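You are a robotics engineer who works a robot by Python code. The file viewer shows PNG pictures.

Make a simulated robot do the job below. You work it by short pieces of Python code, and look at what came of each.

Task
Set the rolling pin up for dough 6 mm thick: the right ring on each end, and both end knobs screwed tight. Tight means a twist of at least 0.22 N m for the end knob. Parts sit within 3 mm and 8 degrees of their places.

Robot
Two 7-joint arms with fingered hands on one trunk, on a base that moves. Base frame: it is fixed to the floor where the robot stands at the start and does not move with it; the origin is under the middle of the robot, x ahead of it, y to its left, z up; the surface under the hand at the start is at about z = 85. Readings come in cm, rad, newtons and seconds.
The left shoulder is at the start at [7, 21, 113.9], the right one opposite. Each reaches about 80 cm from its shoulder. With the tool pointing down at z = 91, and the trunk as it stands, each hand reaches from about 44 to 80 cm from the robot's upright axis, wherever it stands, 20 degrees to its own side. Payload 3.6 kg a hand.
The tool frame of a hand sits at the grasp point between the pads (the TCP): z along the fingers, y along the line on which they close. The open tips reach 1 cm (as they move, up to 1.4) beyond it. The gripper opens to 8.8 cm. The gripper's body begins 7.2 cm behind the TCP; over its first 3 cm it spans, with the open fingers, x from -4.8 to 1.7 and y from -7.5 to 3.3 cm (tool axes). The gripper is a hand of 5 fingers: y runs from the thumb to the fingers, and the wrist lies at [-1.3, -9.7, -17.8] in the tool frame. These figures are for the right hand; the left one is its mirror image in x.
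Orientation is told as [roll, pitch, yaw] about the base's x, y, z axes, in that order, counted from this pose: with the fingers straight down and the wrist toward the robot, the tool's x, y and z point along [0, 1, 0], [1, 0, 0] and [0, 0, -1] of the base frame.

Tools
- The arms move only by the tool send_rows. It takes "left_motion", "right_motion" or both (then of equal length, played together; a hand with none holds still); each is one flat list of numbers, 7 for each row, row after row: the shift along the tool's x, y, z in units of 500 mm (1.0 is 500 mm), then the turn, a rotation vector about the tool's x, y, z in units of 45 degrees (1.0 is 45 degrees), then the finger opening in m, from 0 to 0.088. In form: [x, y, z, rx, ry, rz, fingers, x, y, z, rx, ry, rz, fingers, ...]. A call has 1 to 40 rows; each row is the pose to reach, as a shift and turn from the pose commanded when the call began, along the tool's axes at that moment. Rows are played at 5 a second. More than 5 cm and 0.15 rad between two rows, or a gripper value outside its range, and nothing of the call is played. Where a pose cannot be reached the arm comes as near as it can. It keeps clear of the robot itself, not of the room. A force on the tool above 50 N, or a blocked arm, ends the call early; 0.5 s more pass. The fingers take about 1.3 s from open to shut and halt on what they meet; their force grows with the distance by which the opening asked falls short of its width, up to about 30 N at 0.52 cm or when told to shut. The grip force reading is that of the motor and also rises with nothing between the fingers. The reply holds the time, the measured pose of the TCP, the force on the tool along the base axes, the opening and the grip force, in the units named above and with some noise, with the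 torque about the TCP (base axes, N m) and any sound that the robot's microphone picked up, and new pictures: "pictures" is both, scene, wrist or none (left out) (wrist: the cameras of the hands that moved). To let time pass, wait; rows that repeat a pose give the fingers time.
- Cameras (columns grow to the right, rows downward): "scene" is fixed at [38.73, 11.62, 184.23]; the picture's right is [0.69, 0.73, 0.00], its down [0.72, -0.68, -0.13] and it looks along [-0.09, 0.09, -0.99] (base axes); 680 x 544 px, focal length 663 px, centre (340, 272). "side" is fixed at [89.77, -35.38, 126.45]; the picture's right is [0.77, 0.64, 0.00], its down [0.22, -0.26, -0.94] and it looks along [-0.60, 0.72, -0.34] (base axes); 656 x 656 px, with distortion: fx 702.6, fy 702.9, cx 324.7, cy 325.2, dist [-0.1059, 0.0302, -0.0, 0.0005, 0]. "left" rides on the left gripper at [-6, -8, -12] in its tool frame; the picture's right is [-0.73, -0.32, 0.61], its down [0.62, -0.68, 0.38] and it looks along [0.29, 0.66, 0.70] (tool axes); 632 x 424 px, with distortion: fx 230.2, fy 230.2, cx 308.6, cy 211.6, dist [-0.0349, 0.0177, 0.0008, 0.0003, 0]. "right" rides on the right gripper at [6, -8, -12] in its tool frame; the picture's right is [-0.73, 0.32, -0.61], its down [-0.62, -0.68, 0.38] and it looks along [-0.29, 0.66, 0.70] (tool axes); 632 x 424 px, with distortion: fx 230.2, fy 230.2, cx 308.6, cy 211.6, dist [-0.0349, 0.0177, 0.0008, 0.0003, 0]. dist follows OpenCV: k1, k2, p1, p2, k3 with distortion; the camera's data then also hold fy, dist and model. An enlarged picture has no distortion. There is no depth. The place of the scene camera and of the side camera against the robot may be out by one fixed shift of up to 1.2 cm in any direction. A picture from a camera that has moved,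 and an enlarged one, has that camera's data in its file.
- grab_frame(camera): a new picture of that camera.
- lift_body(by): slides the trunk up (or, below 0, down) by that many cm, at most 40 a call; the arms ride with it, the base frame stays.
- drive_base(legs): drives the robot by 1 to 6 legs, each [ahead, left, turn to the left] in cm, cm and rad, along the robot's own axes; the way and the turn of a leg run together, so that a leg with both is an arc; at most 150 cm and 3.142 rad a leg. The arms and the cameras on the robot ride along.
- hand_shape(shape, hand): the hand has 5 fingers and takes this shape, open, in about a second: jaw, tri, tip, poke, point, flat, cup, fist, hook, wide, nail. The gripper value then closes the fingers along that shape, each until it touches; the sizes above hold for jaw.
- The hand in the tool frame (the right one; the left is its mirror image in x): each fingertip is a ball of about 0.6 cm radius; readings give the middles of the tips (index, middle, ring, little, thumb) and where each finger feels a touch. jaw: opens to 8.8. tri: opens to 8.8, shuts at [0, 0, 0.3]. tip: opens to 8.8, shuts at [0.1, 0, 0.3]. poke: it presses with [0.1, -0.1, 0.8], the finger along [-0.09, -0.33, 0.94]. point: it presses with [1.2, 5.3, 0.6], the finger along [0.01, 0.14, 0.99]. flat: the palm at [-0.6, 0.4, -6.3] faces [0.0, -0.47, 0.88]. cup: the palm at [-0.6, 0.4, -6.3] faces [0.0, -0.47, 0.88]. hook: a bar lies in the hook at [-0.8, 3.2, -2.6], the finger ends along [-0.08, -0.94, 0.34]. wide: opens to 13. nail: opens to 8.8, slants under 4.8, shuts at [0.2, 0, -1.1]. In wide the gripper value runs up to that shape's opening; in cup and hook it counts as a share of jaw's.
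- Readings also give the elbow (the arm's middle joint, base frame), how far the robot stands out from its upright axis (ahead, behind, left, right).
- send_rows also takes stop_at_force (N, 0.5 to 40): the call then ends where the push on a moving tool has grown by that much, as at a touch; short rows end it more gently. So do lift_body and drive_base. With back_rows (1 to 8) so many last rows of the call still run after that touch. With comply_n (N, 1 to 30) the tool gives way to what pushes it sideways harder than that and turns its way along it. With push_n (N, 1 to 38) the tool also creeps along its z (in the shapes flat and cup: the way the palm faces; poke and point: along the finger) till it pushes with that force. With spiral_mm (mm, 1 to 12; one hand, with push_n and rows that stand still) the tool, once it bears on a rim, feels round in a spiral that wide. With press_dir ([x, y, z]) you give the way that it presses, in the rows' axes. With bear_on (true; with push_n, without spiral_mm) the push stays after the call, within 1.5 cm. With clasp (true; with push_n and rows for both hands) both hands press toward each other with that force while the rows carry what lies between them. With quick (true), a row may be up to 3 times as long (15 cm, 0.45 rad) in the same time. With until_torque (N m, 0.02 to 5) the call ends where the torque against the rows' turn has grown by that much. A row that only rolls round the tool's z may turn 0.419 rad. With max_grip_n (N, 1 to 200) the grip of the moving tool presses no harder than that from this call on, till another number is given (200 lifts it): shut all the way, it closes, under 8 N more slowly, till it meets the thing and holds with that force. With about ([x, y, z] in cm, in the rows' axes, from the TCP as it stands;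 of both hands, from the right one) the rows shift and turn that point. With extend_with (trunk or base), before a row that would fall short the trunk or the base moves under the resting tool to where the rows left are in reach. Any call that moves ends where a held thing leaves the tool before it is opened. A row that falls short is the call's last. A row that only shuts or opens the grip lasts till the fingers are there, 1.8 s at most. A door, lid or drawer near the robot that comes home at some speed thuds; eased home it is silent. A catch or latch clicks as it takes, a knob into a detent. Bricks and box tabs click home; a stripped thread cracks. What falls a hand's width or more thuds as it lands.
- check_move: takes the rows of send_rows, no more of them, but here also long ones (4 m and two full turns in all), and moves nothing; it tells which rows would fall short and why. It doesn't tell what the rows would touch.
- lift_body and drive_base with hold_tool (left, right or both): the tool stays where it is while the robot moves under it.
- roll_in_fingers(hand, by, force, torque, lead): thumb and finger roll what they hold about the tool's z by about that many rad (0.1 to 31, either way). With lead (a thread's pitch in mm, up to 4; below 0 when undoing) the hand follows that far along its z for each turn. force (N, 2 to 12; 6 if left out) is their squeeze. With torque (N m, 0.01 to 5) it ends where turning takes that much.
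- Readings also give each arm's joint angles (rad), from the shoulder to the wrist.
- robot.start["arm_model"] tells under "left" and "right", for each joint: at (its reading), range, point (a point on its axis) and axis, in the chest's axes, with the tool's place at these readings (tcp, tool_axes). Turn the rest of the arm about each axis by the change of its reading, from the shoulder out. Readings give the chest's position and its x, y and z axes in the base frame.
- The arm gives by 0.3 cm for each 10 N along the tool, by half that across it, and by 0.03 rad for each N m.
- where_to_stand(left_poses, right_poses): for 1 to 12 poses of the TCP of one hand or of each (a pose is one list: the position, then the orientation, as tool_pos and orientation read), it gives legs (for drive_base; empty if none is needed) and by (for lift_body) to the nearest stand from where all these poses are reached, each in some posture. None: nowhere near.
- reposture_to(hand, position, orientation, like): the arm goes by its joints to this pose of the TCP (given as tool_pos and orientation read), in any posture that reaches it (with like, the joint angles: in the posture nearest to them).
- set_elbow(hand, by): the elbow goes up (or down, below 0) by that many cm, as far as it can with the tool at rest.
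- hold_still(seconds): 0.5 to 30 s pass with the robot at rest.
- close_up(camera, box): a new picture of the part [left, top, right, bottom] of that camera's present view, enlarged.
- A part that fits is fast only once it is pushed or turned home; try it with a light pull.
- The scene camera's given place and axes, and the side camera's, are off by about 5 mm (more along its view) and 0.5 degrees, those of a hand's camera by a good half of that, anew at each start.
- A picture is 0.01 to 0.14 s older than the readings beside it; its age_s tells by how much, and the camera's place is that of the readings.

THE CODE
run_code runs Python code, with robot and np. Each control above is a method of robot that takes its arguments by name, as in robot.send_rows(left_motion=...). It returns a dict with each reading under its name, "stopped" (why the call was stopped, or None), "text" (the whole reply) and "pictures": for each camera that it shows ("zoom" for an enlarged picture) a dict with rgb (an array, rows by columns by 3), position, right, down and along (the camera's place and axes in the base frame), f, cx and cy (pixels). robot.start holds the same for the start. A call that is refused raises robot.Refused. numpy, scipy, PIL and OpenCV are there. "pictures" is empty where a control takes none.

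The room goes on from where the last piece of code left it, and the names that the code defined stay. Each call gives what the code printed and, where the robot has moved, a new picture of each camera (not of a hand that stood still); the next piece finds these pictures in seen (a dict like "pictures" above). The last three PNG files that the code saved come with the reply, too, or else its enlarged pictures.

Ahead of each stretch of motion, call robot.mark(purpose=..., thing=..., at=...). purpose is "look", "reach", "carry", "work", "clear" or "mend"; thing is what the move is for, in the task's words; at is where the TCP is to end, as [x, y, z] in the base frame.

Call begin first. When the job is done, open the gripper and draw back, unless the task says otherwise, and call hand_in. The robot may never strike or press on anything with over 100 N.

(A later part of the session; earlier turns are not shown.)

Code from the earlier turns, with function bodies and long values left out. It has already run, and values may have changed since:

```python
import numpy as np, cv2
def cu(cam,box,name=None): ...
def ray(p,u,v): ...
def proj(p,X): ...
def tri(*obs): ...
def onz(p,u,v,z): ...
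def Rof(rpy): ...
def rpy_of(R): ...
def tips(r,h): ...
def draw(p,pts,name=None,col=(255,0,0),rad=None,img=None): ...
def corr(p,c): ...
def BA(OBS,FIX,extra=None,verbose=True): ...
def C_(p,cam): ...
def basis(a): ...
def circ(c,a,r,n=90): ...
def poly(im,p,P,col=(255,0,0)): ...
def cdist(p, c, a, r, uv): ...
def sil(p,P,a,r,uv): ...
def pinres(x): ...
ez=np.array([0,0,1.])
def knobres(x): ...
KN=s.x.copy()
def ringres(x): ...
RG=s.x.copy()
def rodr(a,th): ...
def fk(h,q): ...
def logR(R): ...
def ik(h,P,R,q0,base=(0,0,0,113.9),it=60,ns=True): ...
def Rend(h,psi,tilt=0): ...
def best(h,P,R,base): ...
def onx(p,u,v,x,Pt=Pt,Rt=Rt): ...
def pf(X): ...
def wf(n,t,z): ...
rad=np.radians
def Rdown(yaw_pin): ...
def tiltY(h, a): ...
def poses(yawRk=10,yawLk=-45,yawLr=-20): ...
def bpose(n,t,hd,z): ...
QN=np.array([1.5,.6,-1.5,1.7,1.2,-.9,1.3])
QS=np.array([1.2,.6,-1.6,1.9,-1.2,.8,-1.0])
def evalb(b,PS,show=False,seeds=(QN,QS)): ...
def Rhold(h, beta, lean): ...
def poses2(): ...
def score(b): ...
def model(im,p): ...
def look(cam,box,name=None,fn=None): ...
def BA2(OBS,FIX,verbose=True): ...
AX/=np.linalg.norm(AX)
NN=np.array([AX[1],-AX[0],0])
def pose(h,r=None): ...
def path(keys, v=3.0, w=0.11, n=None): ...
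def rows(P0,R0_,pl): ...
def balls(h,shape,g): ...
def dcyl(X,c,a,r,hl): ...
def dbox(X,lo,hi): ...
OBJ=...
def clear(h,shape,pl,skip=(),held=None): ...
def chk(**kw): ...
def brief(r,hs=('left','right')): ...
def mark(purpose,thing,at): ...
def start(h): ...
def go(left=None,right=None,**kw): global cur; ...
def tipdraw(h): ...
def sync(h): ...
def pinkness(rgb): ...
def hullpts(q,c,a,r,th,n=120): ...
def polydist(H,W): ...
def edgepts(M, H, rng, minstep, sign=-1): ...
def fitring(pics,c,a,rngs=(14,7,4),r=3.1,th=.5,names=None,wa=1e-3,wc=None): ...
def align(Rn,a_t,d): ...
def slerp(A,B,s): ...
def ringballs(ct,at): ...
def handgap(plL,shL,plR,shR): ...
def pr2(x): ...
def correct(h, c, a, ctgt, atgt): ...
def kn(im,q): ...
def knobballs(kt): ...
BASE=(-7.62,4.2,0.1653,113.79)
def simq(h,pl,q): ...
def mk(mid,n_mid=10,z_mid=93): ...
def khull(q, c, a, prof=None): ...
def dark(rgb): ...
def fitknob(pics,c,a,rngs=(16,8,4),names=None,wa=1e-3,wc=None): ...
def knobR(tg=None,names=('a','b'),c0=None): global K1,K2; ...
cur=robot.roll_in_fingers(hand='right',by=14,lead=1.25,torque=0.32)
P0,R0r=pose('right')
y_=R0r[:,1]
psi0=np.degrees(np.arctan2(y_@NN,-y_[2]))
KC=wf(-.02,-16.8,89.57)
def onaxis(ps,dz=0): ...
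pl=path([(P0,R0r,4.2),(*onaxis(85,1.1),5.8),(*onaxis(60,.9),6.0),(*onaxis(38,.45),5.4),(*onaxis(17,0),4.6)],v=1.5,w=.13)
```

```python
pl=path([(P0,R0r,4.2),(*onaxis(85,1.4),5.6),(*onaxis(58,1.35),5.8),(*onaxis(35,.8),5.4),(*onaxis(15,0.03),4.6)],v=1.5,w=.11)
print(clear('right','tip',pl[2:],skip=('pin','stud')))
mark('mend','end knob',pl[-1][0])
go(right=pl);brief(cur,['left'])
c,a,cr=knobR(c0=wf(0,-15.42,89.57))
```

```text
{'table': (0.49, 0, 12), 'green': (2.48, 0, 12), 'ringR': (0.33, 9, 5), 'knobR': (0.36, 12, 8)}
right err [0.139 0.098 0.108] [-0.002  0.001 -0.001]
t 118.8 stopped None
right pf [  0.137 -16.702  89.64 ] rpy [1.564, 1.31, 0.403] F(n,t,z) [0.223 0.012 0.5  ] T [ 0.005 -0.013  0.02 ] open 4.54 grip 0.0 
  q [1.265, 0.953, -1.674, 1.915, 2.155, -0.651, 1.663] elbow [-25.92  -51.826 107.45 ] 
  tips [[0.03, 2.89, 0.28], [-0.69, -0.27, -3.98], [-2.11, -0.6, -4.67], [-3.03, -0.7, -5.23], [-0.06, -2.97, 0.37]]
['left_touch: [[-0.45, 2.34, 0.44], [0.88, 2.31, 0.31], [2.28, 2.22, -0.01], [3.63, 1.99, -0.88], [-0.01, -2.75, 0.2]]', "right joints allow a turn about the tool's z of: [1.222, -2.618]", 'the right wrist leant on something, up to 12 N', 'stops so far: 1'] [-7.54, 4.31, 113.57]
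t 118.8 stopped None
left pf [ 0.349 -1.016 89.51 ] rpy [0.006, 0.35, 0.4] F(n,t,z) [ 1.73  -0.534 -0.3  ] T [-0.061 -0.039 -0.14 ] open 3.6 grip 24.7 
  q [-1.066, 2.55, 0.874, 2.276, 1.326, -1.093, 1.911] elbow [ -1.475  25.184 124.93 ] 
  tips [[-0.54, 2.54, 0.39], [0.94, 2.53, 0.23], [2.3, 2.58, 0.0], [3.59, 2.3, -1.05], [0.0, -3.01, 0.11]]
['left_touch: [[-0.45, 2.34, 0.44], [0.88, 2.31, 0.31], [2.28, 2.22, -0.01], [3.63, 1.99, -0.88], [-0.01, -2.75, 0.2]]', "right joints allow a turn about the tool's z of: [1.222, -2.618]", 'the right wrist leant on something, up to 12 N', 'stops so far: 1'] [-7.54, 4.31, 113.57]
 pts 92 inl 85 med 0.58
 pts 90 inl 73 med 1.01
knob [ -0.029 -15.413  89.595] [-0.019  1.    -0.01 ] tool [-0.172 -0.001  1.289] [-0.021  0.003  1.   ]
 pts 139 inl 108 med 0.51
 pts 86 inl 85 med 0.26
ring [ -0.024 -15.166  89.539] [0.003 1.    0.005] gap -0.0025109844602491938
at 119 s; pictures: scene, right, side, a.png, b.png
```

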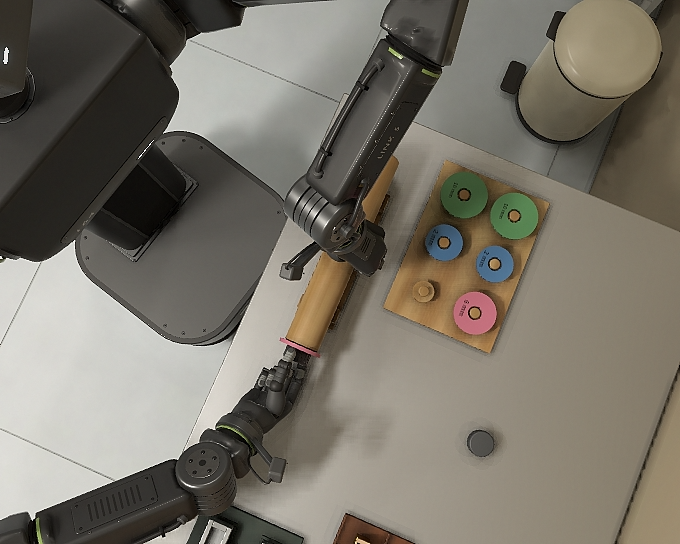

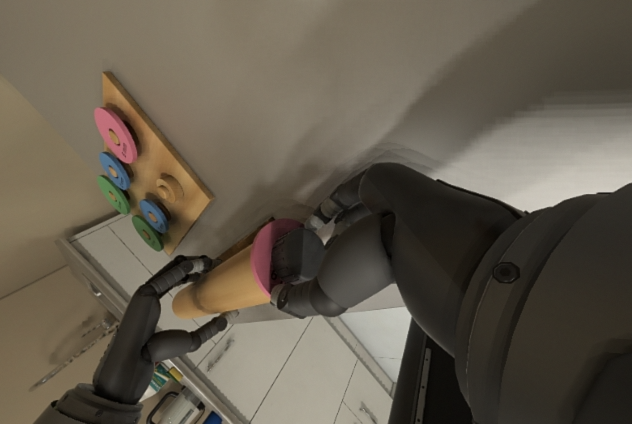

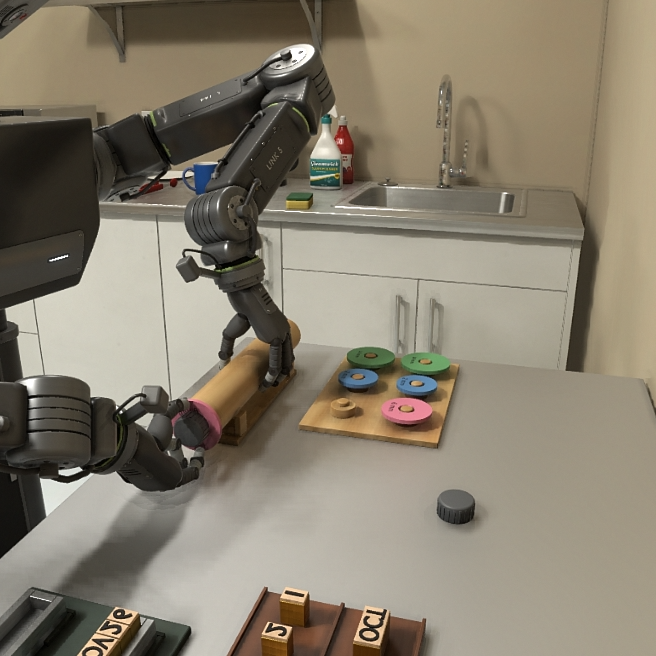

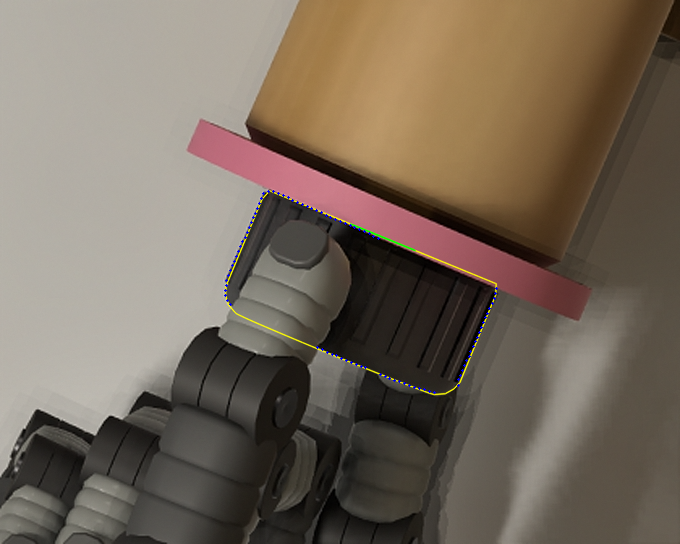

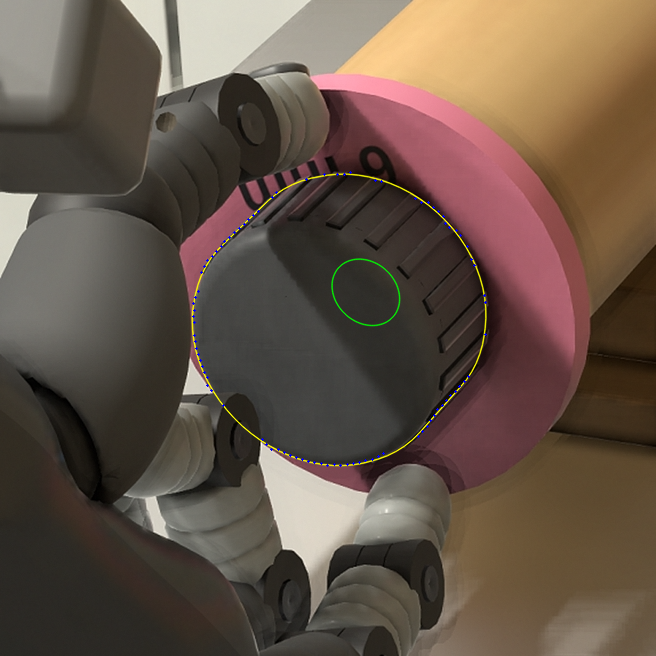

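```python
Pc,Rc=start('right');Pc=Pc-.14*NN-.04*AX
mark('work','end knob',Pc)
go(right=[(Pc,Rc,4.0),(Pc,Rc,0)],max_grip_n=25)
def twist(h,n,step,tq,piv=(0,-.05,0)):
    Pc,Rc=start(h);piv=np.array(piv);pl=[]
    for i in range(1,n+1):
        R=Rc@rodr(ez,step*i);pl.append((Pc+Rc@piv-R@piv,R,0))
    r=go(**{h:pl},until_torque=tq)
    print('turned',logR(Rc.T@pose(h)[1]));brief(cur,['left' if h=='right' else 'right']);return r
twist('right',36,.02,.3)
c,a,cr=knobR(c0=wf(0,-15.42,89.57))
```

```text
right err [ 0.188  0.079 -0.072] [0.005 0.002 0.   ]
t 120.1 stopped None
right pf [  0.046 -16.761  89.46 ] rpy [1.591, 1.311, 0.43] F(n,t,z) [ 0.694 -0.411  0.6  ] T [-0.046 -0.056  0.   ] open 2.69 grip 25.5 
  q [1.26, 0.956, -1.67, 1.916, 2.162, -0.653, 1.658] elbow [-26.013 -51.839 107.33 ] 
  tips [[-0.04, 2.1, 0.31], [-0.68, -0.3, -4.34], [-2.0, -0.6, -5.07], [-2.93, -0.55, -5.45], [-0.13, -1.96, 0.15]]
['left_touch: [[-0.5, 2.33, 0.43], [0.86, 2.37, 0.37], [2.3, 2.17, 0.02], [3.63, 2.0, -0.9], [-0.02, -2.63, 0.24]]', 'right_touch: [[-0.04, 1.91, 0.34], -, -, -, [0.0, -1.6, 0.22]]', "right joints allow a turn about the tool's z of: [1.222, -2.618]", 'stops so far: 1'] [-7.52, 4.32, 113.57]
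right err [ 0.17   0.058 -0.056] [ 0.004 -0.37   0.001]
t 126.7 stopped stopped in row 21 (right hand): the torque grew by the amount asked; the commanded pose is now the measured one
right pf [ -0.007 -16.782  89.48 ] rpy [-1.614, 1.483, -2.773] F(n,t,z) [-1.408 -0.478  0.3  ] T [-0.034 -0.378  0.   ] open 2.53 grip 25.1 
  q [1.321, 0.876, -1.702, 1.794, 2.3, -0.89, 1.845] elbow [-23.435 -50.55  108.08 ] 
  tips [[-0.04, 2.1, 0.31], [-0.66, -0.13, -4.86], [-2.08, -0.43, -5.55], [-3.1, -0.38, -5.94], [0.32, -1.95, 0.16]]
['left_touch: [[-0.47, 2.28, 0.41], [0.86, 2.24, 0.29], [2.35, 2.29, 0.01], [3.5, 1.93, -0.86], [0.02, -2.68, 0.17]]', 'right_touch: [[-0.03, 1.86, 0.27], -, -, -, [0.32, -1.74, 0.2]]', "right joints allow a turn about the tool's z of: [0.873, -2.967]", 'stops so far: 1', 'stopped in row 21 (right hand): the torque grew by the amount asked; the commanded pose is now the measured one'] [-7.51, 4.15, 113.78]
turned [ 0.004 -0.001  0.35 ]
t 126.7 stopped stopped in row 21 (right hand): the torque grew by the amount asked; the commanded pose is now the measured one
left pf [ 0.141 -0.969 89.53 ] rpy [0.001, 0.368, 0.391] F(n,t,z) [ 3.557 -0.347  0.3  ] T [-0.071  0.314 -0.18 ] open 3.59 grip 24.7 
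  q [-1.072, 2.545, 0.874, 2.265, 1.342, -1.08, 1.883] elbow [ -1.387  25.059 124.7  ] 
  tips [[-0.54, 2.54, 0.39], [0.94, 2.53, 0.23], [2.3, 2.58, 0.0], [3.47, 2.34, -0.95], [0.0, -3.01, 0.11]]
['left_touch: [[-0.47, 2.28, 0.41], [0.86, 2.24, 0.29], [2.35, 2.29, 0.01], [3.5, 1.93, -0.86], [0.02, -2.68, 0.17]]', 'right_touch: [[-0.03, 1.86, 0.27], -, -, -, [0.32, -1.74, 0.2]]', "right joints allow a turn about the tool's z of: [0.873, -2.967]", 'stops so far: 1', 'stopped in row 21 (right hand): the torque grew by the amount asked; the commanded pose is now the measured one'] [-7.51, 4.15, 113.78]
 pts 100 inl 92 med 0.36
 pts 46 inl 42 med 0.49
knob [  0.084 -15.455  89.599] [-0.001  1.    -0.011] tool [ 0.083 -0.122  1.327] [0.002 0.015 1.   ]
 pts 139 inl 114 med 0.49
 pts 101 inl 100 med 0.33
ring [  0.07  -15.176  89.536] [-0.001  1.     0.004] gap 0.029350613229408407
at 127 s; pictures: scene, right, side, a.png, b.png
```

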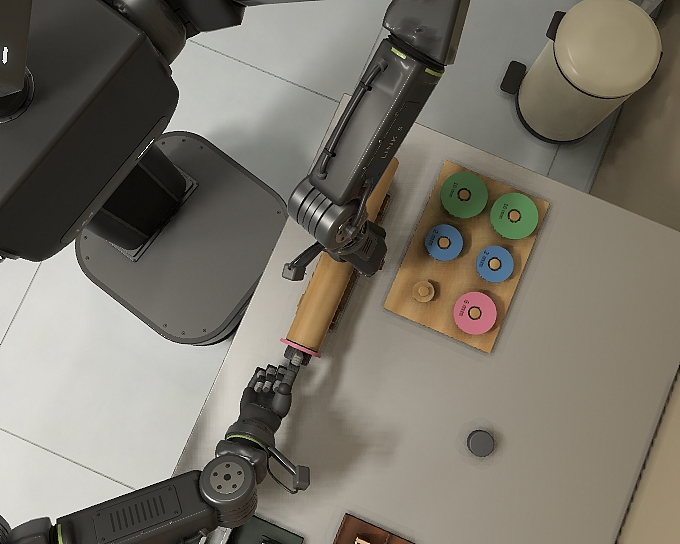

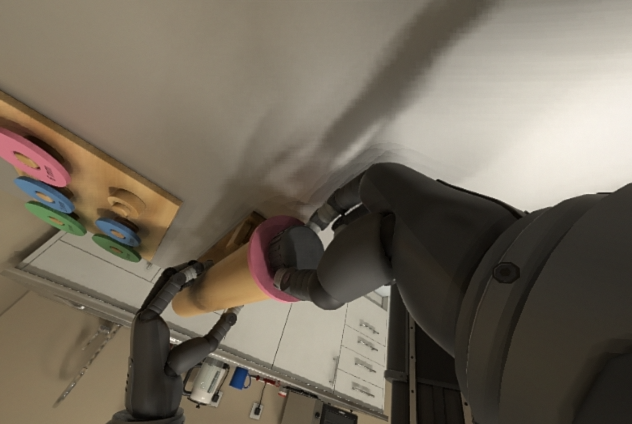

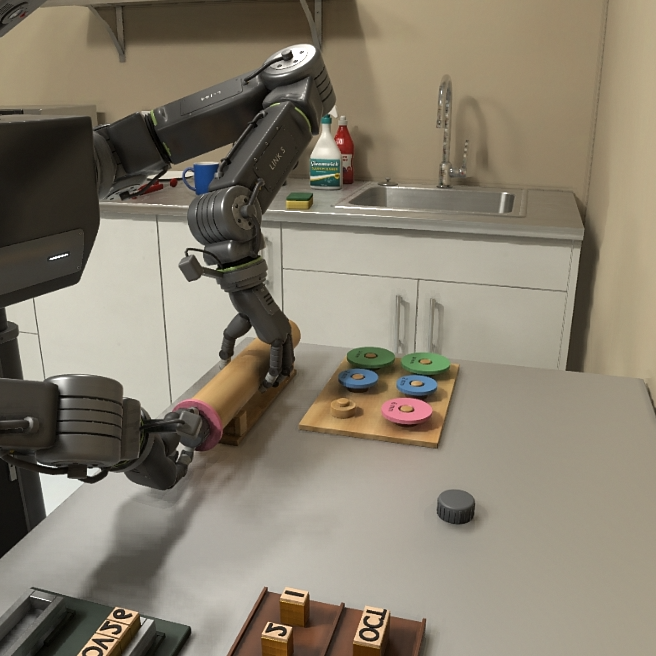

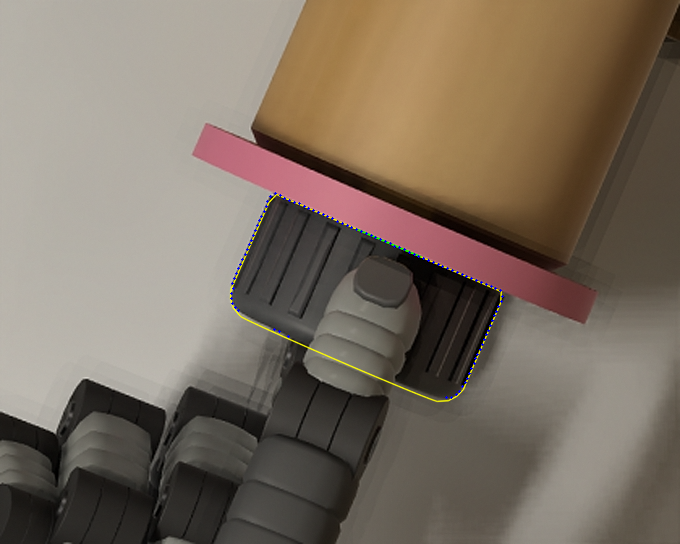

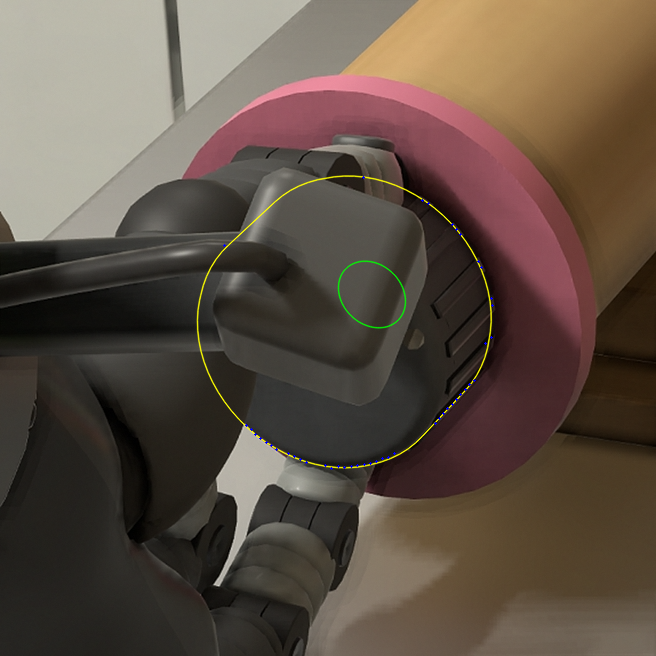

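```python
PL0,RL0=pose('left')
Rp2=Rdown(rad(-40))@tiltY('left',rad(13));Pg2=np.array([RG[2],RG[3],87.38])-Rp2@np.array([-.05,-.12,.3])
Rm2=Rend('left',rad(62))@tiltY('left',rad(20))
Rk2=Rdown(rad(-40));Pk2=np.array([KN[2],KN[3],86.32])
up=(PL0-6*RL0[:,2],RL0,7.2)
seqA=[up,(wf(12,0,98),slerp(RL0,Rp2,.5),7.2),(Pg2+[0,0,4],Rp2,7.2),(Pg2,Rp2,7.2)]
seqB=[(Pg2+[0,0,6],Rp2,7),(wf(8,17,96),slerp(Rp2,Rm2,.6),7),(wf(0,19,89.6),Rm2,7),(wf(0,15.4,89.6),Rm2,7)]
seqC=[(wf(0,19,90),Rm2,7),(wf(12,12,99),slerp(Rm2,Rk2,.5),7),(Pk2+[0,0,6],Rk2,7),(Pk2,Rk2,7)]
Rs2=Rend('left',rad(-20))
seqD=[(Pk2+[0,0,6],Rk2,7),(wf(12,16,98),slerp(Rk2,Rs2,.5),7),(wf(0,19,89.6),Rs2,7),(wf(0,17,89.6),Rs2,7),(wf(0,17,89.6),Rend('left',rad(15)),7)]
print(chk(left_motion=rows(PL0,RL0,seqA+seqB+seqC+seqD)))
def dense(seq,P,R):
    out=[]
    for Q,S_,g in seq:
        n=int(max(np.linalg.norm(Q-P)/3,np.linalg.norm(logR(R.T@S_))/.12))+1
        out+=[(P+(Q-P)*(i+1)/n,slerp(R,S_,(i+1)/n),g) for i in range(n)];P,R=Q,S_
    return out
def simn(h,seq,P,R,q):
    for k in seq:
        worst=0;mg=9
        for Q,S_,g in dense([k],P,R):
            q,e,m,el=ik(h,Q,S_,q,BASE,it=16);worst=max(worst,e);mg=min(mg,m)
        P,R=k[:2];print(pf(P).round(0),q.round(2),'err %.2f mg %.2f'%(worst,mg),pf(el).round(0))
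    return q
simn('left',seqA+seqB+seqC+seqD,PL0,RL0,np.array(cur['left_joint angles']))
```

```text
left hand would fall short: row 4, 11, 12, 13, 14 (row 4: joint 1, 2 at its end (1 is at the shoulder); short by 1.1 cm and 0.0 rad; another posture of the arm reaches the last pose; with extend_with the robot looks for a place from which the rows are in reach)
left fingertips at the last pose, as now bent (base frame): [[22.7, 38.1, 87.2], [21.4, 37.6, 86.9], [20.1, 37.4, 86.5], [18.5, 37.8, 86.4], [20.8, 37.5, 92.5]]
[ 2. -1. 95.] [-0.92  2.52  0.89  2.2   1.56 -1.09  1.69] err 0.00 mg 0.02 [ -3.  26. 128.]
[12. -0. 98.] [-0.91  2.48  0.87  2.    1.43 -0.99  1.19] err 0.00 mg 0.05 [ -4.  28. 128.]
[21. -1. 92.] [-1.11  2.55  0.76  1.75  1.11 -0.63  0.94] err 0.00 mg 0.02 [ -1.  25. 124.]
[21. -1. 88.] [-1.15  2.57  0.71  1.72  0.97 -0.58  1.08] err 1.91 mg 0.00 [ -0.  25. 123.]
[21. -1. 94.] [-1.07  2.54  0.78  1.76  1.18 -0.66  0.88] err 0.09 mg 0.00 [ -1.  26. 125.]
[ 8. 17. 96.] [-0.38  1.29  0.44  2.1   1.64 -1.03  0.68] err 0.00 mg 0.12 [-22.  45. 106.]
[ 0. 19. 90.] [-0.77  0.79  0.66  2.15  1.81 -0.99  0.77] err 0.00 mg 0.36 [-35.  42.  98.]
[-0. 15. 90.] [-0.74  0.81  0.57  2.23  1.7  -0.91  0.89] err 0.00 mg 0.28 [-34.  42.  97.]
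[ 0. 19. 90.] [-0.77  0.79  0.67  2.16  1.81 -1.01  0.78] err 0.00 mg 0.32 [-35.  42.  98.]
[12. 12. 99.] [-0.49  1.88  0.31  1.99  2.1  -0.56  0.51] err 0.00 mg 0.35 [-15.  43. 121.]
[ 29. -17.  92.] [-1.15  2.57  0.97  1.16  1.72 -0.57  0.52] err 25.74 mg 0.00 [ -0.  24. 123.]
[ 29. -17.  86.] [-1.15  2.57  0.87  1.19  1.63 -0.43  0.65] err 29.34 mg 0.00 [ -0.  24. 123.]
[ 29. -17.  92.] [-1.15  2.57  0.97  1.16  1.72 -0.57  0.51] err 28.02 mg 0.00 [ -0.  24. 123.]
[12. 16. 98.] [-0.73  2.07  0.46  1.65  2.39 -1.09  0.83] err 21.70 mg 0.00 [-10.  39. 124.]
[ 0. 19. 90.] [ 0.07  1.74 -0.72  1.89  2.73 -1.03  1.52] err 0.00 mg 0.13 [-19.  45. 117.]
[ 0. 17. 90.] [ 0.13  1.69 -0.74  1.94  2.66 -0.99  1.61] err 0.00 mg 0.20 [-19.  46. 116.]
[ 0. 17. 90.] [ 0.84  1.79 -1.52  2.11  2.71 -0.58  1.  ] err 0.00 mg 0.15 [-24.  47. 117.]
at 127 s; pictures: scene, side
```

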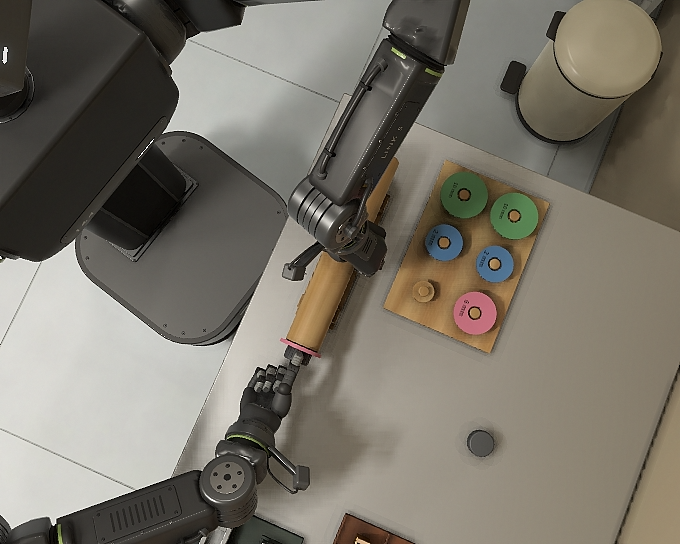

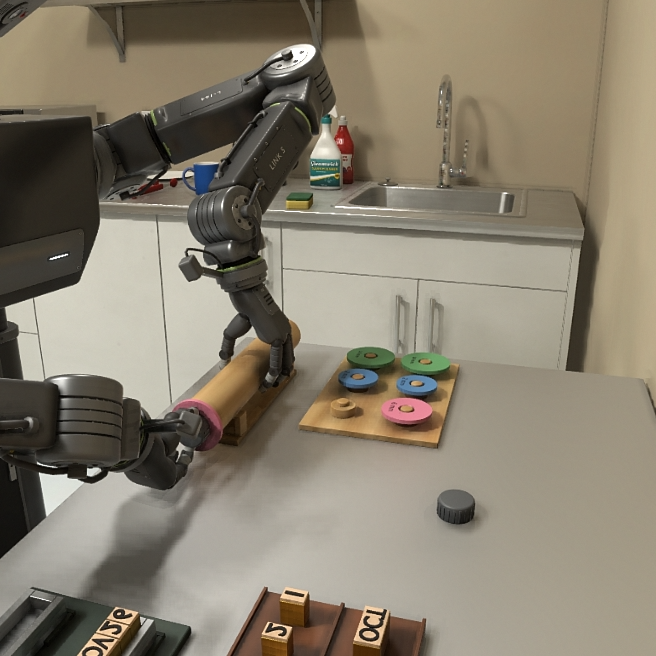

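```python
Ph2=Pg2+[0,0,11]
for sd in(QN,QS,np.array([2.,.6,-2.2,1.8,1.2,-.7,1.])):
    q,e,m,el=ik('left',Ph2,Rp2,sd,BASE,it=80);print('like',q,e,m,pf(el))
    simn('left',seqA[2:]+seqB+seqC+seqD,Ph2,Rp2,q)
```

```text
like [ 1.914  0.75  -1.956  1.761  1.22  -0.947  0.649] 1.6205713602451284e-14 0.466287929481652 [ -1.401  28.962 121.061]
[21. -1. 92.] [ 1.77  0.74 -1.98  1.75  1.04 -0.87  0.75] err 0.00 mg 0.50 [ -1.  29. 118.]
[21. -1. 88.] [ 1.67  0.73 -1.97  1.72  0.93 -0.84  0.8 ] err 0.00 mg 0.56 [ -0.  28. 115.]
[21. -1. 94.] [ 1.77  0.76 -1.92  1.76  1.08 -0.92  0.71] err 0.00 mg 0.49 [ -1.  29. 118.]
[ 8. 17. 96.] [ 1.69  1.67 -1.79  2.1   1.81 -0.77  0.63] err 0.00 mg 0.41 [-21.  46. 113.]
[ 0. 19. 90.] [ 1.61  1.94 -2.16  2.15  2.46 -0.49  0.31] err 0.00 mg 0.36 [-30.  47. 112.]
[-0. 15. 90.] [ 1.55  1.86 -2.15  2.23  2.4  -0.34  0.4 ] err 0.00 mg 0.28 [-28.  47. 112.]
[ 0. 19. 90.] [ 1.61  1.95 -2.14  2.16  2.45 -0.5   0.33] err 0.00 mg 0.32 [-30.  47. 112.]
[12. 12. 99.] [ 1.57  1.45 -1.58  1.99  1.8  -0.82  0.67] err 0.00 mg 0.35 [-15.  44. 114.]
[ 29. -17.  92.] [ 1.56  0.14 -1.71  0.78  1.52 -0.83  0.24] err 0.00 mg 0.54 [  2.  10. 113.]
[ 29. -17.  86.] [ 1.45  0.1  -1.72  0.69  1.49 -0.74  0.21] err 0.00 mg 0.50 [  1.   9. 110.]
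[ 29. -17.  92.] [ 1.55  0.14 -1.7   0.78  1.51 -0.83  0.24] err 0.00 mg 0.52 [  2.  10. 113.]
[12. 16. 98.] [ 1.99  1.25 -2.06  1.65  2.1  -1.29  1.  ] err 0.00 mg 0.13 [-10.  41. 118.]
[ 0. 19. 90.] [ 1.48  1.68 -1.98  1.89  2.51 -1.13  1.71] err 0.00 mg 0.13 [-22.  46. 113.]
[ 0. 17. 90.] [ 1.45  1.66 -1.96  1.94  2.5  -1.07  1.75] err 0.00 mg 0.35 [-21.  46. 113.]
[ 0. 17. 90.] [ 1.43  1.81 -2.01  2.11  2.47 -0.66  1.21] err 0.00 mg 0.39 [-26.  47. 113.]
like [ 1.955  0.737 -2.012  1.761 -1.904  0.915 -2.479] 4.6211876692914103e-14 0.49845726353171016 [ -1.534  28.716 121.938]
[21. -1. 92.] [ 1.81  0.73 -2.04  1.75 -2.09  0.84 -2.36] err 0.00 mg 0.53 [ -1.  28. 118.]
[21. -1. 88.] [ 1.7   0.72 -2.03  1.72 -2.2   0.81 -2.31] err 0.00 mg 0.53 [ -0.  28. 116.]
[21. -1. 94.] [ 1.82  0.74 -1.99  1.76 -2.05  0.89 -2.41] err 0.00 mg 0.53 [ -1.  29. 119.]
[ 8. 17. 96.] [ 1.73  1.67 -1.83  2.1  -1.33  0.78 -2.51] err 0.00 mg 0.41 [-21.  46. 113.]
[ 0. 19. 90.] [ 1.72  1.97 -2.23  2.15 -0.78  0.52 -2.75] err 0.00 mg 0.25 [-31.  47. 111.]
[-0. 15. 90.] [ 1.67  1.89 -2.24  2.23 -0.85  0.37 -2.65] err 0.00 mg 0.28 [-28.  47. 111.]
[ 0. 19. 90.] [ 1.74  1.98 -2.23  2.16 -0.81  0.54 -2.72] err 0.00 mg 0.28 [-31.  47. 110.]
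[12. 12. 99.] [ 1.7   1.45 -1.72  1.99 -1.32  0.81 -2.47] err 0.00 mg 0.35 [-15.  44. 114.]
[ 29. -17.  92.] [ 1.58  0.14 -1.77  0.78 -1.57  0.81 -2.9 ] err 0.00 mg 0.10 [  2.  10. 114.]
[ 29. -17.  86.] [ 1.47  0.1  -1.78  0.69 -1.59  0.72 -2.93] err 0.00 mg 0.07 [  1.   9. 110.]
[ 29. -17.  92.] [ 1.57  0.14 -1.76  0.78 -1.58  0.81 -2.9 ] err 0.00 mg 0.09 [  2.  10. 113.]
[12. 16. 98.] [ 2.    1.24 -2.07  1.65 -1.04  1.28 -2.14] err 0.00 mg 0.13 [-10.  41. 118.]
[ 0. 19. 90.] [ 1.47  1.68 -1.97  1.89 -0.63  1.13 -1.43] err 0.00 mg 0.13 [-22.  46. 113.]
[ 0. 17. 90.] [ 1.43  1.66 -1.93  1.94 -0.64  1.07 -1.4 ] err 0.00 mg 0.35 [-21.  46. 113.]
[ 0. 17. 90.] [ 1.32  1.8  -1.92  2.11 -0.63  0.64 -1.97] err 0.00 mg 0.40 [-26.  47. 114.]
like [ 1.923  0.748 -1.968  1.761  1.224 -0.941  0.652] 1.568014972915475e-14 0.4729888930572248 [ -1.428  28.914 121.245]
[21. -1. 92.] [ 1.77  0.74 -1.99  1.75  1.04 -0.87  0.76] err 0.00 mg 0.50 [ -1.  28. 118.]
[21. -1. 88.] [ 1.67  0.73 -1.98  1.72  0.93 -0.83  0.8 ] err 0.00 mg 0.56 [ -0.  28. 115.]
[21. -1. 94.] [ 1.77  0.76 -1.92  1.76  1.08 -0.92  0.71] err 0.00 mg 0.49 [ -1.  29. 118.]
[ 8. 17. 96.] [ 1.69  1.67 -1.79  2.1   1.81 -0.77  0.63] err 0.00 mg 0.41 [-21.  46. 113.]
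[ 0. 19. 90.] [ 1.61  1.94 -2.16  2.15  2.46 -0.49  0.31] err 0.00 mg 0.36 [-30.  47. 112.]
[-0. 15. 90.] [ 1.55  1.86 -2.15  2.23  2.4  -0.34  0.4 ] err 0.00 mg 0.28 [-28.  47. 112.]
[ 0. 19. 90.] [ 1.61  1.95 -2.14  2.16  2.45 -0.5   0.33] err 0.00 mg 0.32 [-30.  47. 112.]
[12. 12. 99.] [ 1.57  1.45 -1.58  1.99  1.8  -0.82  0.67] err 0.00 mg 0.35 [-15.  44. 114.]
[ 29. -17.  92.] [ 1.56  0.14 -1.71  0.78  1.52 -0.83  0.24] err 0.00 mg 0.54 [  2.  10. 113.]
[ 29. -17.  86.] [ 1.45  0.1  -1.72  0.69  1.49 -0.74  0.21] err 0.00 mg 0.50 [  1.   9. 110.]
[ 29. -17.  92.] [ 1.55  0.14 -1.7   0.78  1.51 -0.83  0.24] err 0.00 mg 0.52 [  2.  10. 113.]
[12. 16. 98.] [ 1.99  1.25 -2.06  1.65  2.1  -1.29  1.  ] err 0.00 mg 0.13 [-10.  41. 118.]
[ 0. 19. 90.] [ 1.48  1.68 -1.98  1.89  2.51 -1.13  1.71] err 0.00 mg 0.13 [-22.  46. 113.]
[ 0. 17. 90.] [ 1.45  1.66 -1.96  1.94  2.5  -1.07  1.75] err 0.00 mg 0.35 [-21.  46. 113.]
[ 0. 17. 90.] [ 1.43  1.81 -2.01  2.11  2.47 -0.66  1.21] err 0.00 mg 0.39 [-26.  47. 113.]
at 127 s; pictures: none, as the robot has not moved
```

```python
def world(h,q):
    p,r_,pts,axs=fk(h,q);Rb=rodr(ez,BASE[2]);o=np.array([BASE[0],BASE[1],BASE[3]]);return Rb@p+o,Rb@r_,pts@Rb.T+o
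qa=np.array(cur['left_joint angles'])
Pu=wf(4,1,100);Ru=slerp(RL0,Rp2,.25)
for Q,S_,g in dense([up,(Pu,Ru,7)],PL0,RL0): qa,e,m,el=ik('left',Q,S_,qa,BASE,it=16)
print(qa,e,m)
for Ph in(Pg2+[0,0,10],Pg2+[0,0,10]+5*AX-2*NN):
    qb,e,m,el=ik('left',Ph,Rp2,QN,BASE,it=80);print(qb)
    for s_ in np.linspace(0,1,9):
        P,R,pts=world('left',qa+(qb-qa)*s_);print(' ',pf(P).round(1),'wrist',pf(pts[5]).round(0),'elbow',pf(pts[3]).round(0),clear('left','jaw',[(P,R,7.2)]))
print(chk(left_motion=rows(PL0,RL0,[up,(Pu,Ru,7.2)])))
```

```text
[-0.773  2.44   0.878  2.224  1.579 -1.104  1.445] 8.10968784311565e-15 0.1254620133585984
[ 1.886  0.753 -1.949  1.763  1.19  -0.943  0.661]
  [  4.   1. 100.] wrist [ -1.   3. 120.] elbow [ -6.  29. 130.] {}
  [ 10.7  12.3 104. ] wrist [  3.  13. 123.] elbow [-12.  36. 131.] {}
  [ 12.9  21.7 104.8] wrist [  4.  23. 123.] elbow [-18.  42. 127.] {}
  [ 13.6  26.  101.9] wrist [  5.  29. 120.] elbow [-20.  45. 121.] {}
  [14.8 24.2 97.6] wrist [  6.  30. 115.] elbow [-19.  45. 115.] {}
  [16.5 17.4 94.5] wrist [  9.  26. 112.] elbow [-14.  43. 110.] {}
  [17.8  8.8 93.8] wrist [ 11.  18. 111.] elbow [ -8.  39. 110.] {}
  [18.9  2.  94.8] wrist [ 12.  10. 112.] elbow [ -4.  34. 113.] {}
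  [21.2 -0.7 97.7] wrist [ 12.   3. 115.] elbow [ -1.  29. 120.] {}
[ 1.894  0.935 -1.935  1.908  1.164 -0.965  0.614]
  [  4.   1. 100.] wrist [ -1.   3. 120.] elbow [ -6.  29. 130.] {}
  [ 10.1  11.9 103.9] wrist [  3.  12. 123.] elbow [-12.  36. 131.] {}
  [ 12.1  21.2 105.1] wrist [  3.  21. 123.] elbow [-18.  41. 128.] {}
  [ 12.4  26.  102.9] wrist [  3.  28. 121.] elbow [-21.  45. 123.] {}
  [13.2 25.3 99.1] wrist [  4.  30. 117.] elbow [-20.  46. 117.] {}
  [14.7 20.1 96.1] wrist [  7.  27. 113.] elbow [-17.  45. 113.] {}
  [16.1 13.  95. ] wrist [  9.  21. 112.] elbow [-12.  42. 111.] {}
  [17.3  6.9 95.6] wrist [ 10.  14. 113.] elbow [ -7.  38. 114.] {}
  [19.2  4.3 97.7] wrist [ 10.   8. 115.] elbow [ -4.  34. 119.] {}
every row is in reach
left fingertips at the last pose, as now bent (base frame): [[33.9, 25.0, 99.0], [33.7, 26.4, 99.1], [33.4, 27.7, 99.5], [33.1, 28.9, 100.6], [28.6, 24.2, 100.6]]
at 127 s; pictures: scene, side
```

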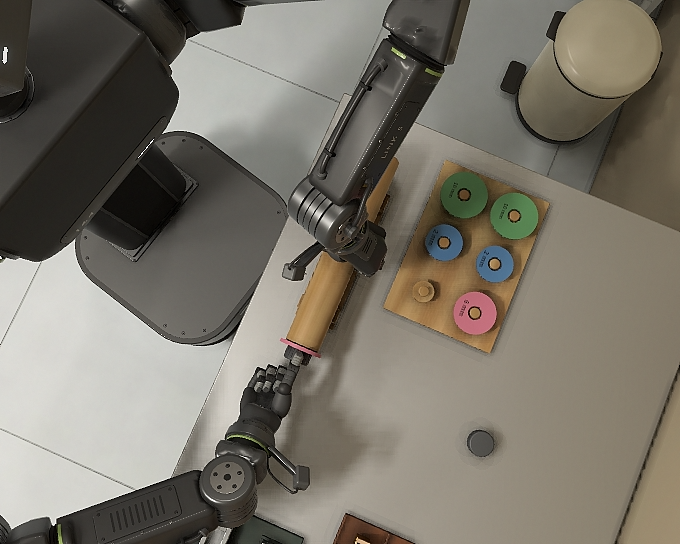

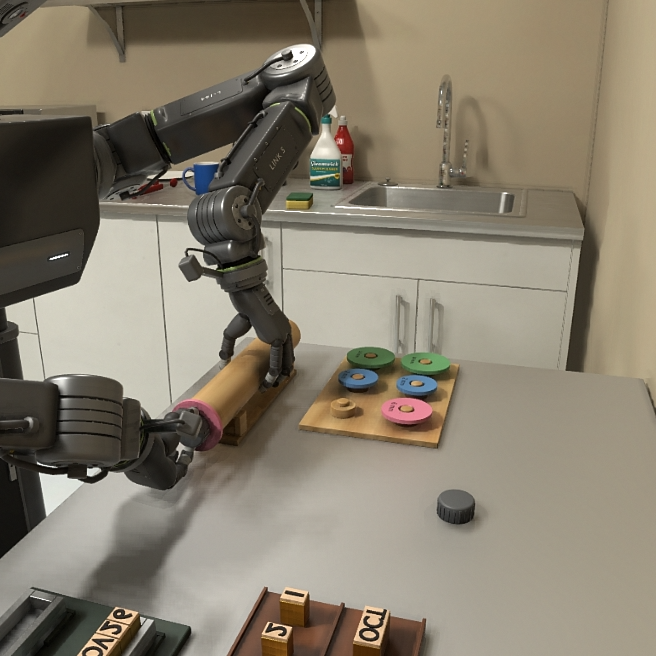

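```python
sync('left');PL0,RL0=pose('left')
Pu=wf(7,7,101);Ru=slerp(RL0,Rp2,.35)
pl=[(PL0,RL0,7.0)]+path([(PL0,RL0,7.0),(PL0-4.5*RL0[:,2],RL0,7.4),(Pu,Ru,7.4)],v=2.6)
print(clear('left','jaw',pl),chk(left_motion=rows(PL0,RL0,pl)).split('\n')[0])
mark('clear','rolling pin',Pu)
go(left=pl);brief(cur,['right'])
Ph=Pg2+[0,0,11]+2*AX-1*NN
qb,e,m,el=ik('left',Ph,Rp2,QN,BASE,it=80)
mark('reach','6 mm ring',Pg2)
try:
    cur=robot.reposture_to(hand='left',position=[float(x) for x in Ph],orientation=[float(x) for x in rpy_of(Rp2)],like=[float(x) for x in qb]);sync('left');brief(cur)
except robot.Refused as ex: print('refused',ex)
```

```text
{'table': (1.99, 0, 14), 'pin': (0.61, 0, 9), 'stud': (2.71, 0, 9), 'cradle': (1.41, 0, 14)} every row is in reach
left err [-0.075 -0.015  0.03 ] [-0.    -0.009  0.005]
t 130.2 stopped None
left pf [  6.925   6.985 101.03 ] rpy [0.054, 0.214, 0.162] F(n,t,z) [1.212 0.781 0.   ] T [-0.01   0.026  0.01 ] open 7.38 grip 0.2 
  q [-0.716, 2.217, 0.824, 2.236, 1.508, -1.145, 1.201] elbow [ -8.73   35.558 127.78 ] 
  tips [[-0.49, 4.2, 0.36], [0.88, 4.31, 0.41], [2.37, 4.31, 0.06], [3.53, 4.25, -1.29], [0.02, -4.42, 0.34]]
['right_touch: [[0.12, 1.82, 0.28], -, -, -, [-0.22, -1.63, 0.25]]', "left joints allow a turn about the tool's z of: [1.92, -0.698]", 'stops so far: 1'] [-7.54, 4.17, 113.82]
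t 130.2 stopped None
right pf [  0.027 -16.753  89.45 ] rpy [-1.596, 1.475, -2.754] F(n,t,z) [ 1.734  0.227 -0.1  ] T [-0.063  0.006 -0.01 ] open 2.62 grip 24.9 
  q [1.321, 0.871, -1.703, 1.787, 2.302, -0.895, 1.848] elbow [-23.498 -50.393 108.06 ] 
  tips [[0.01, 2.1, 0.35], [-0.66, -0.13, -4.86], [-2.08, -0.43, -5.55], [-3.1, -0.38, -5.94], [-0.28, -1.99, 0.16]]
['right_touch: [[0.12, 1.82, 0.28], -, -, -, [-0.22, -1.63, 0.25]]', "left joints allow a turn about the tool's z of: [1.92, -0.698]", 'stops so far: 1'] [-7.54, 4.17, 113.82]
t 134.2 stopped None
left pf [20.292  1.337 98.58 ] rpy [0.224, -0.001, -0.289] F(n,t,z) [-0.315  0.028 -0.2  ] T [-0.01   0.026  0.   ] open 7.39 grip 0.1 
  q [1.868, 0.841, -1.874, 1.841, 1.178, -1.004, 0.628] elbow [ -2.374  31.693 119.73 ] 
  tips [[-0.49, 4.2, 0.36], [0.88, 4.31, 0.41], [2.37, 4.31, 0.06], [3.53, 4.25, -1.29], [0.02, -4.42, 0.34]]
right pf [  0.009 -16.745  89.46 ] rpy [-1.607, 1.473, -2.766] F(n,t,z) [-0.183  0.08  -0.5  ] T [-0.008 -0.018 -0.01 ] open 2.56 grip 24.8 
  q [1.323, 0.871, -1.705, 1.787, 2.306, -0.894, 1.847] elbow [-23.498 -50.393 108.06 ] 
  tips [[0.0, 2.19, 0.28], [-0.66, -0.13, -4.86], [-2.08, -0.43, -5.55], [-3.1, -0.38, -5.94], [0.11, -2.05, 0.17]]
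['right_touch: [[0.09, 1.8, 0.28], -, -, -, [0.2, -1.77, 0.11]]', 'stops so far: 1'] [-7.67, 4.2, 113.83]
at 134 s; pictures: scene, left, side
```

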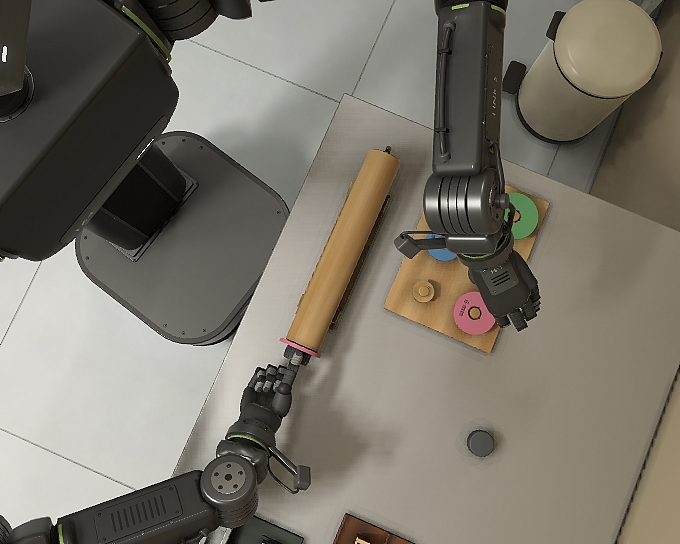

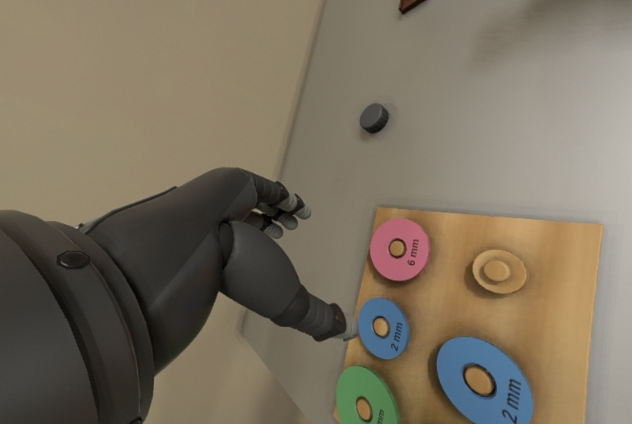

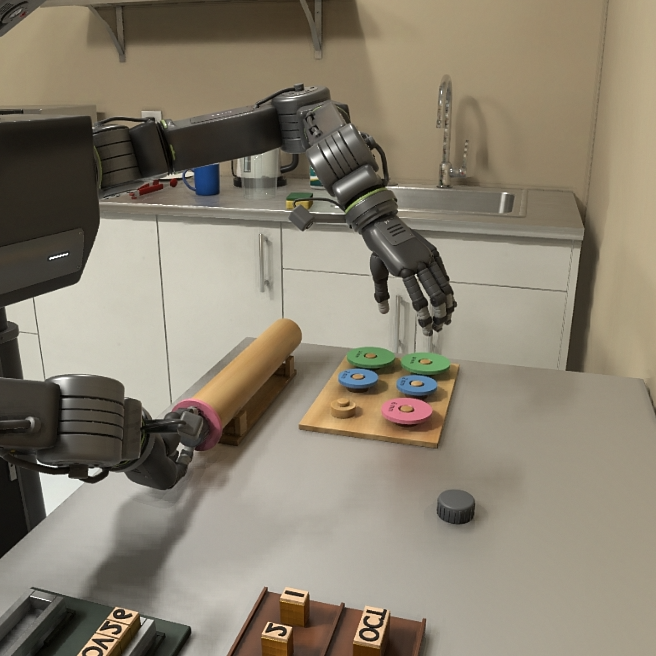

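```python
cur=robot.hand_shape(shape='tri',hand='left');print(cur['left_fingertips'])
s1=C_(cu('scene',[435,280,515,344]),'scene');s2=C_(cu('side',[365,370,450,455]),'side')
c2,a2=fitring([s1,s2],[RG[2],RG[3],87.4],ez);print(c2,a2)
P0,R0l=pose('left');Pg2=np.array([c2[0],c2[1],87.35])-Rp2@np.array([-.05,-.15,.3])
pl=path([(P0,R0l,8.7),(Pg2+[0,0,6],Rp2,7.5),(Pg2+[0,0,2.4],Rp2,7.3)],v=2)
print(clear('left','tri',pl+[(Pg2,Rp2,7.3)]))
go(left=pl)
i1=look('left',[250,190,400,350],'a',tipdraw('left'));i2=look('side',[355,345,465,455],'b',tipdraw('left'))
```

```text
[[-0.63, 4.85, 0.34], [0.84, 4.95, 0.35], [2.03, -0.65, -4.18], [3.05, -0.76, -4.67], [0.0, -4.95, 0.1]]
 pts 103 inl 97 med 0.41
 pts 128 inl 89 med 0.52
[47.873 30.266 87.336] [ 0.001 -0.007  1.   ]
{'p2': (0.35, 7, 8), 'table': (1.46, 7, 5), 'board': (0.64, 7, 5), 'b2': (2.6, 7, 8)}
left err [-0.228  0.005  0.156] [-0.002  0.003 -0.001]
t 137.2 stopped None
left pf [21.003 -0.739 90.21 ] rpy [0.224, 0.001, -0.289] F(n,t,z) [ 0.327 -0.251  0.2  ] T [ 0.033 -0.025  0.01 ] open 7.57 grip 0.0 
  q [1.682, 0.749, -1.915, 1.756, 0.972, -0.897, 0.761] elbow [ -0.375  28.741 115.85 ] 
  tips [[-0.7, 3.97, 0.44], [0.87, 4.05, 0.29], [2.08, -0.67, -4.72], [3.02, -0.7, -5.22], [0.03, -4.06, 0.23]]
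['right_touch: [[-0.06, 1.81, 0.22], -, -, -, [0.07, -1.72, 0.13]]', "left joints allow a turn about the tool's z of: [1.571, -1.745]", 'stops so far: 1'] [-7.5, 4.29, 114.16]
at 137 s; pictures: scene, left, side, a.png, b.png
```

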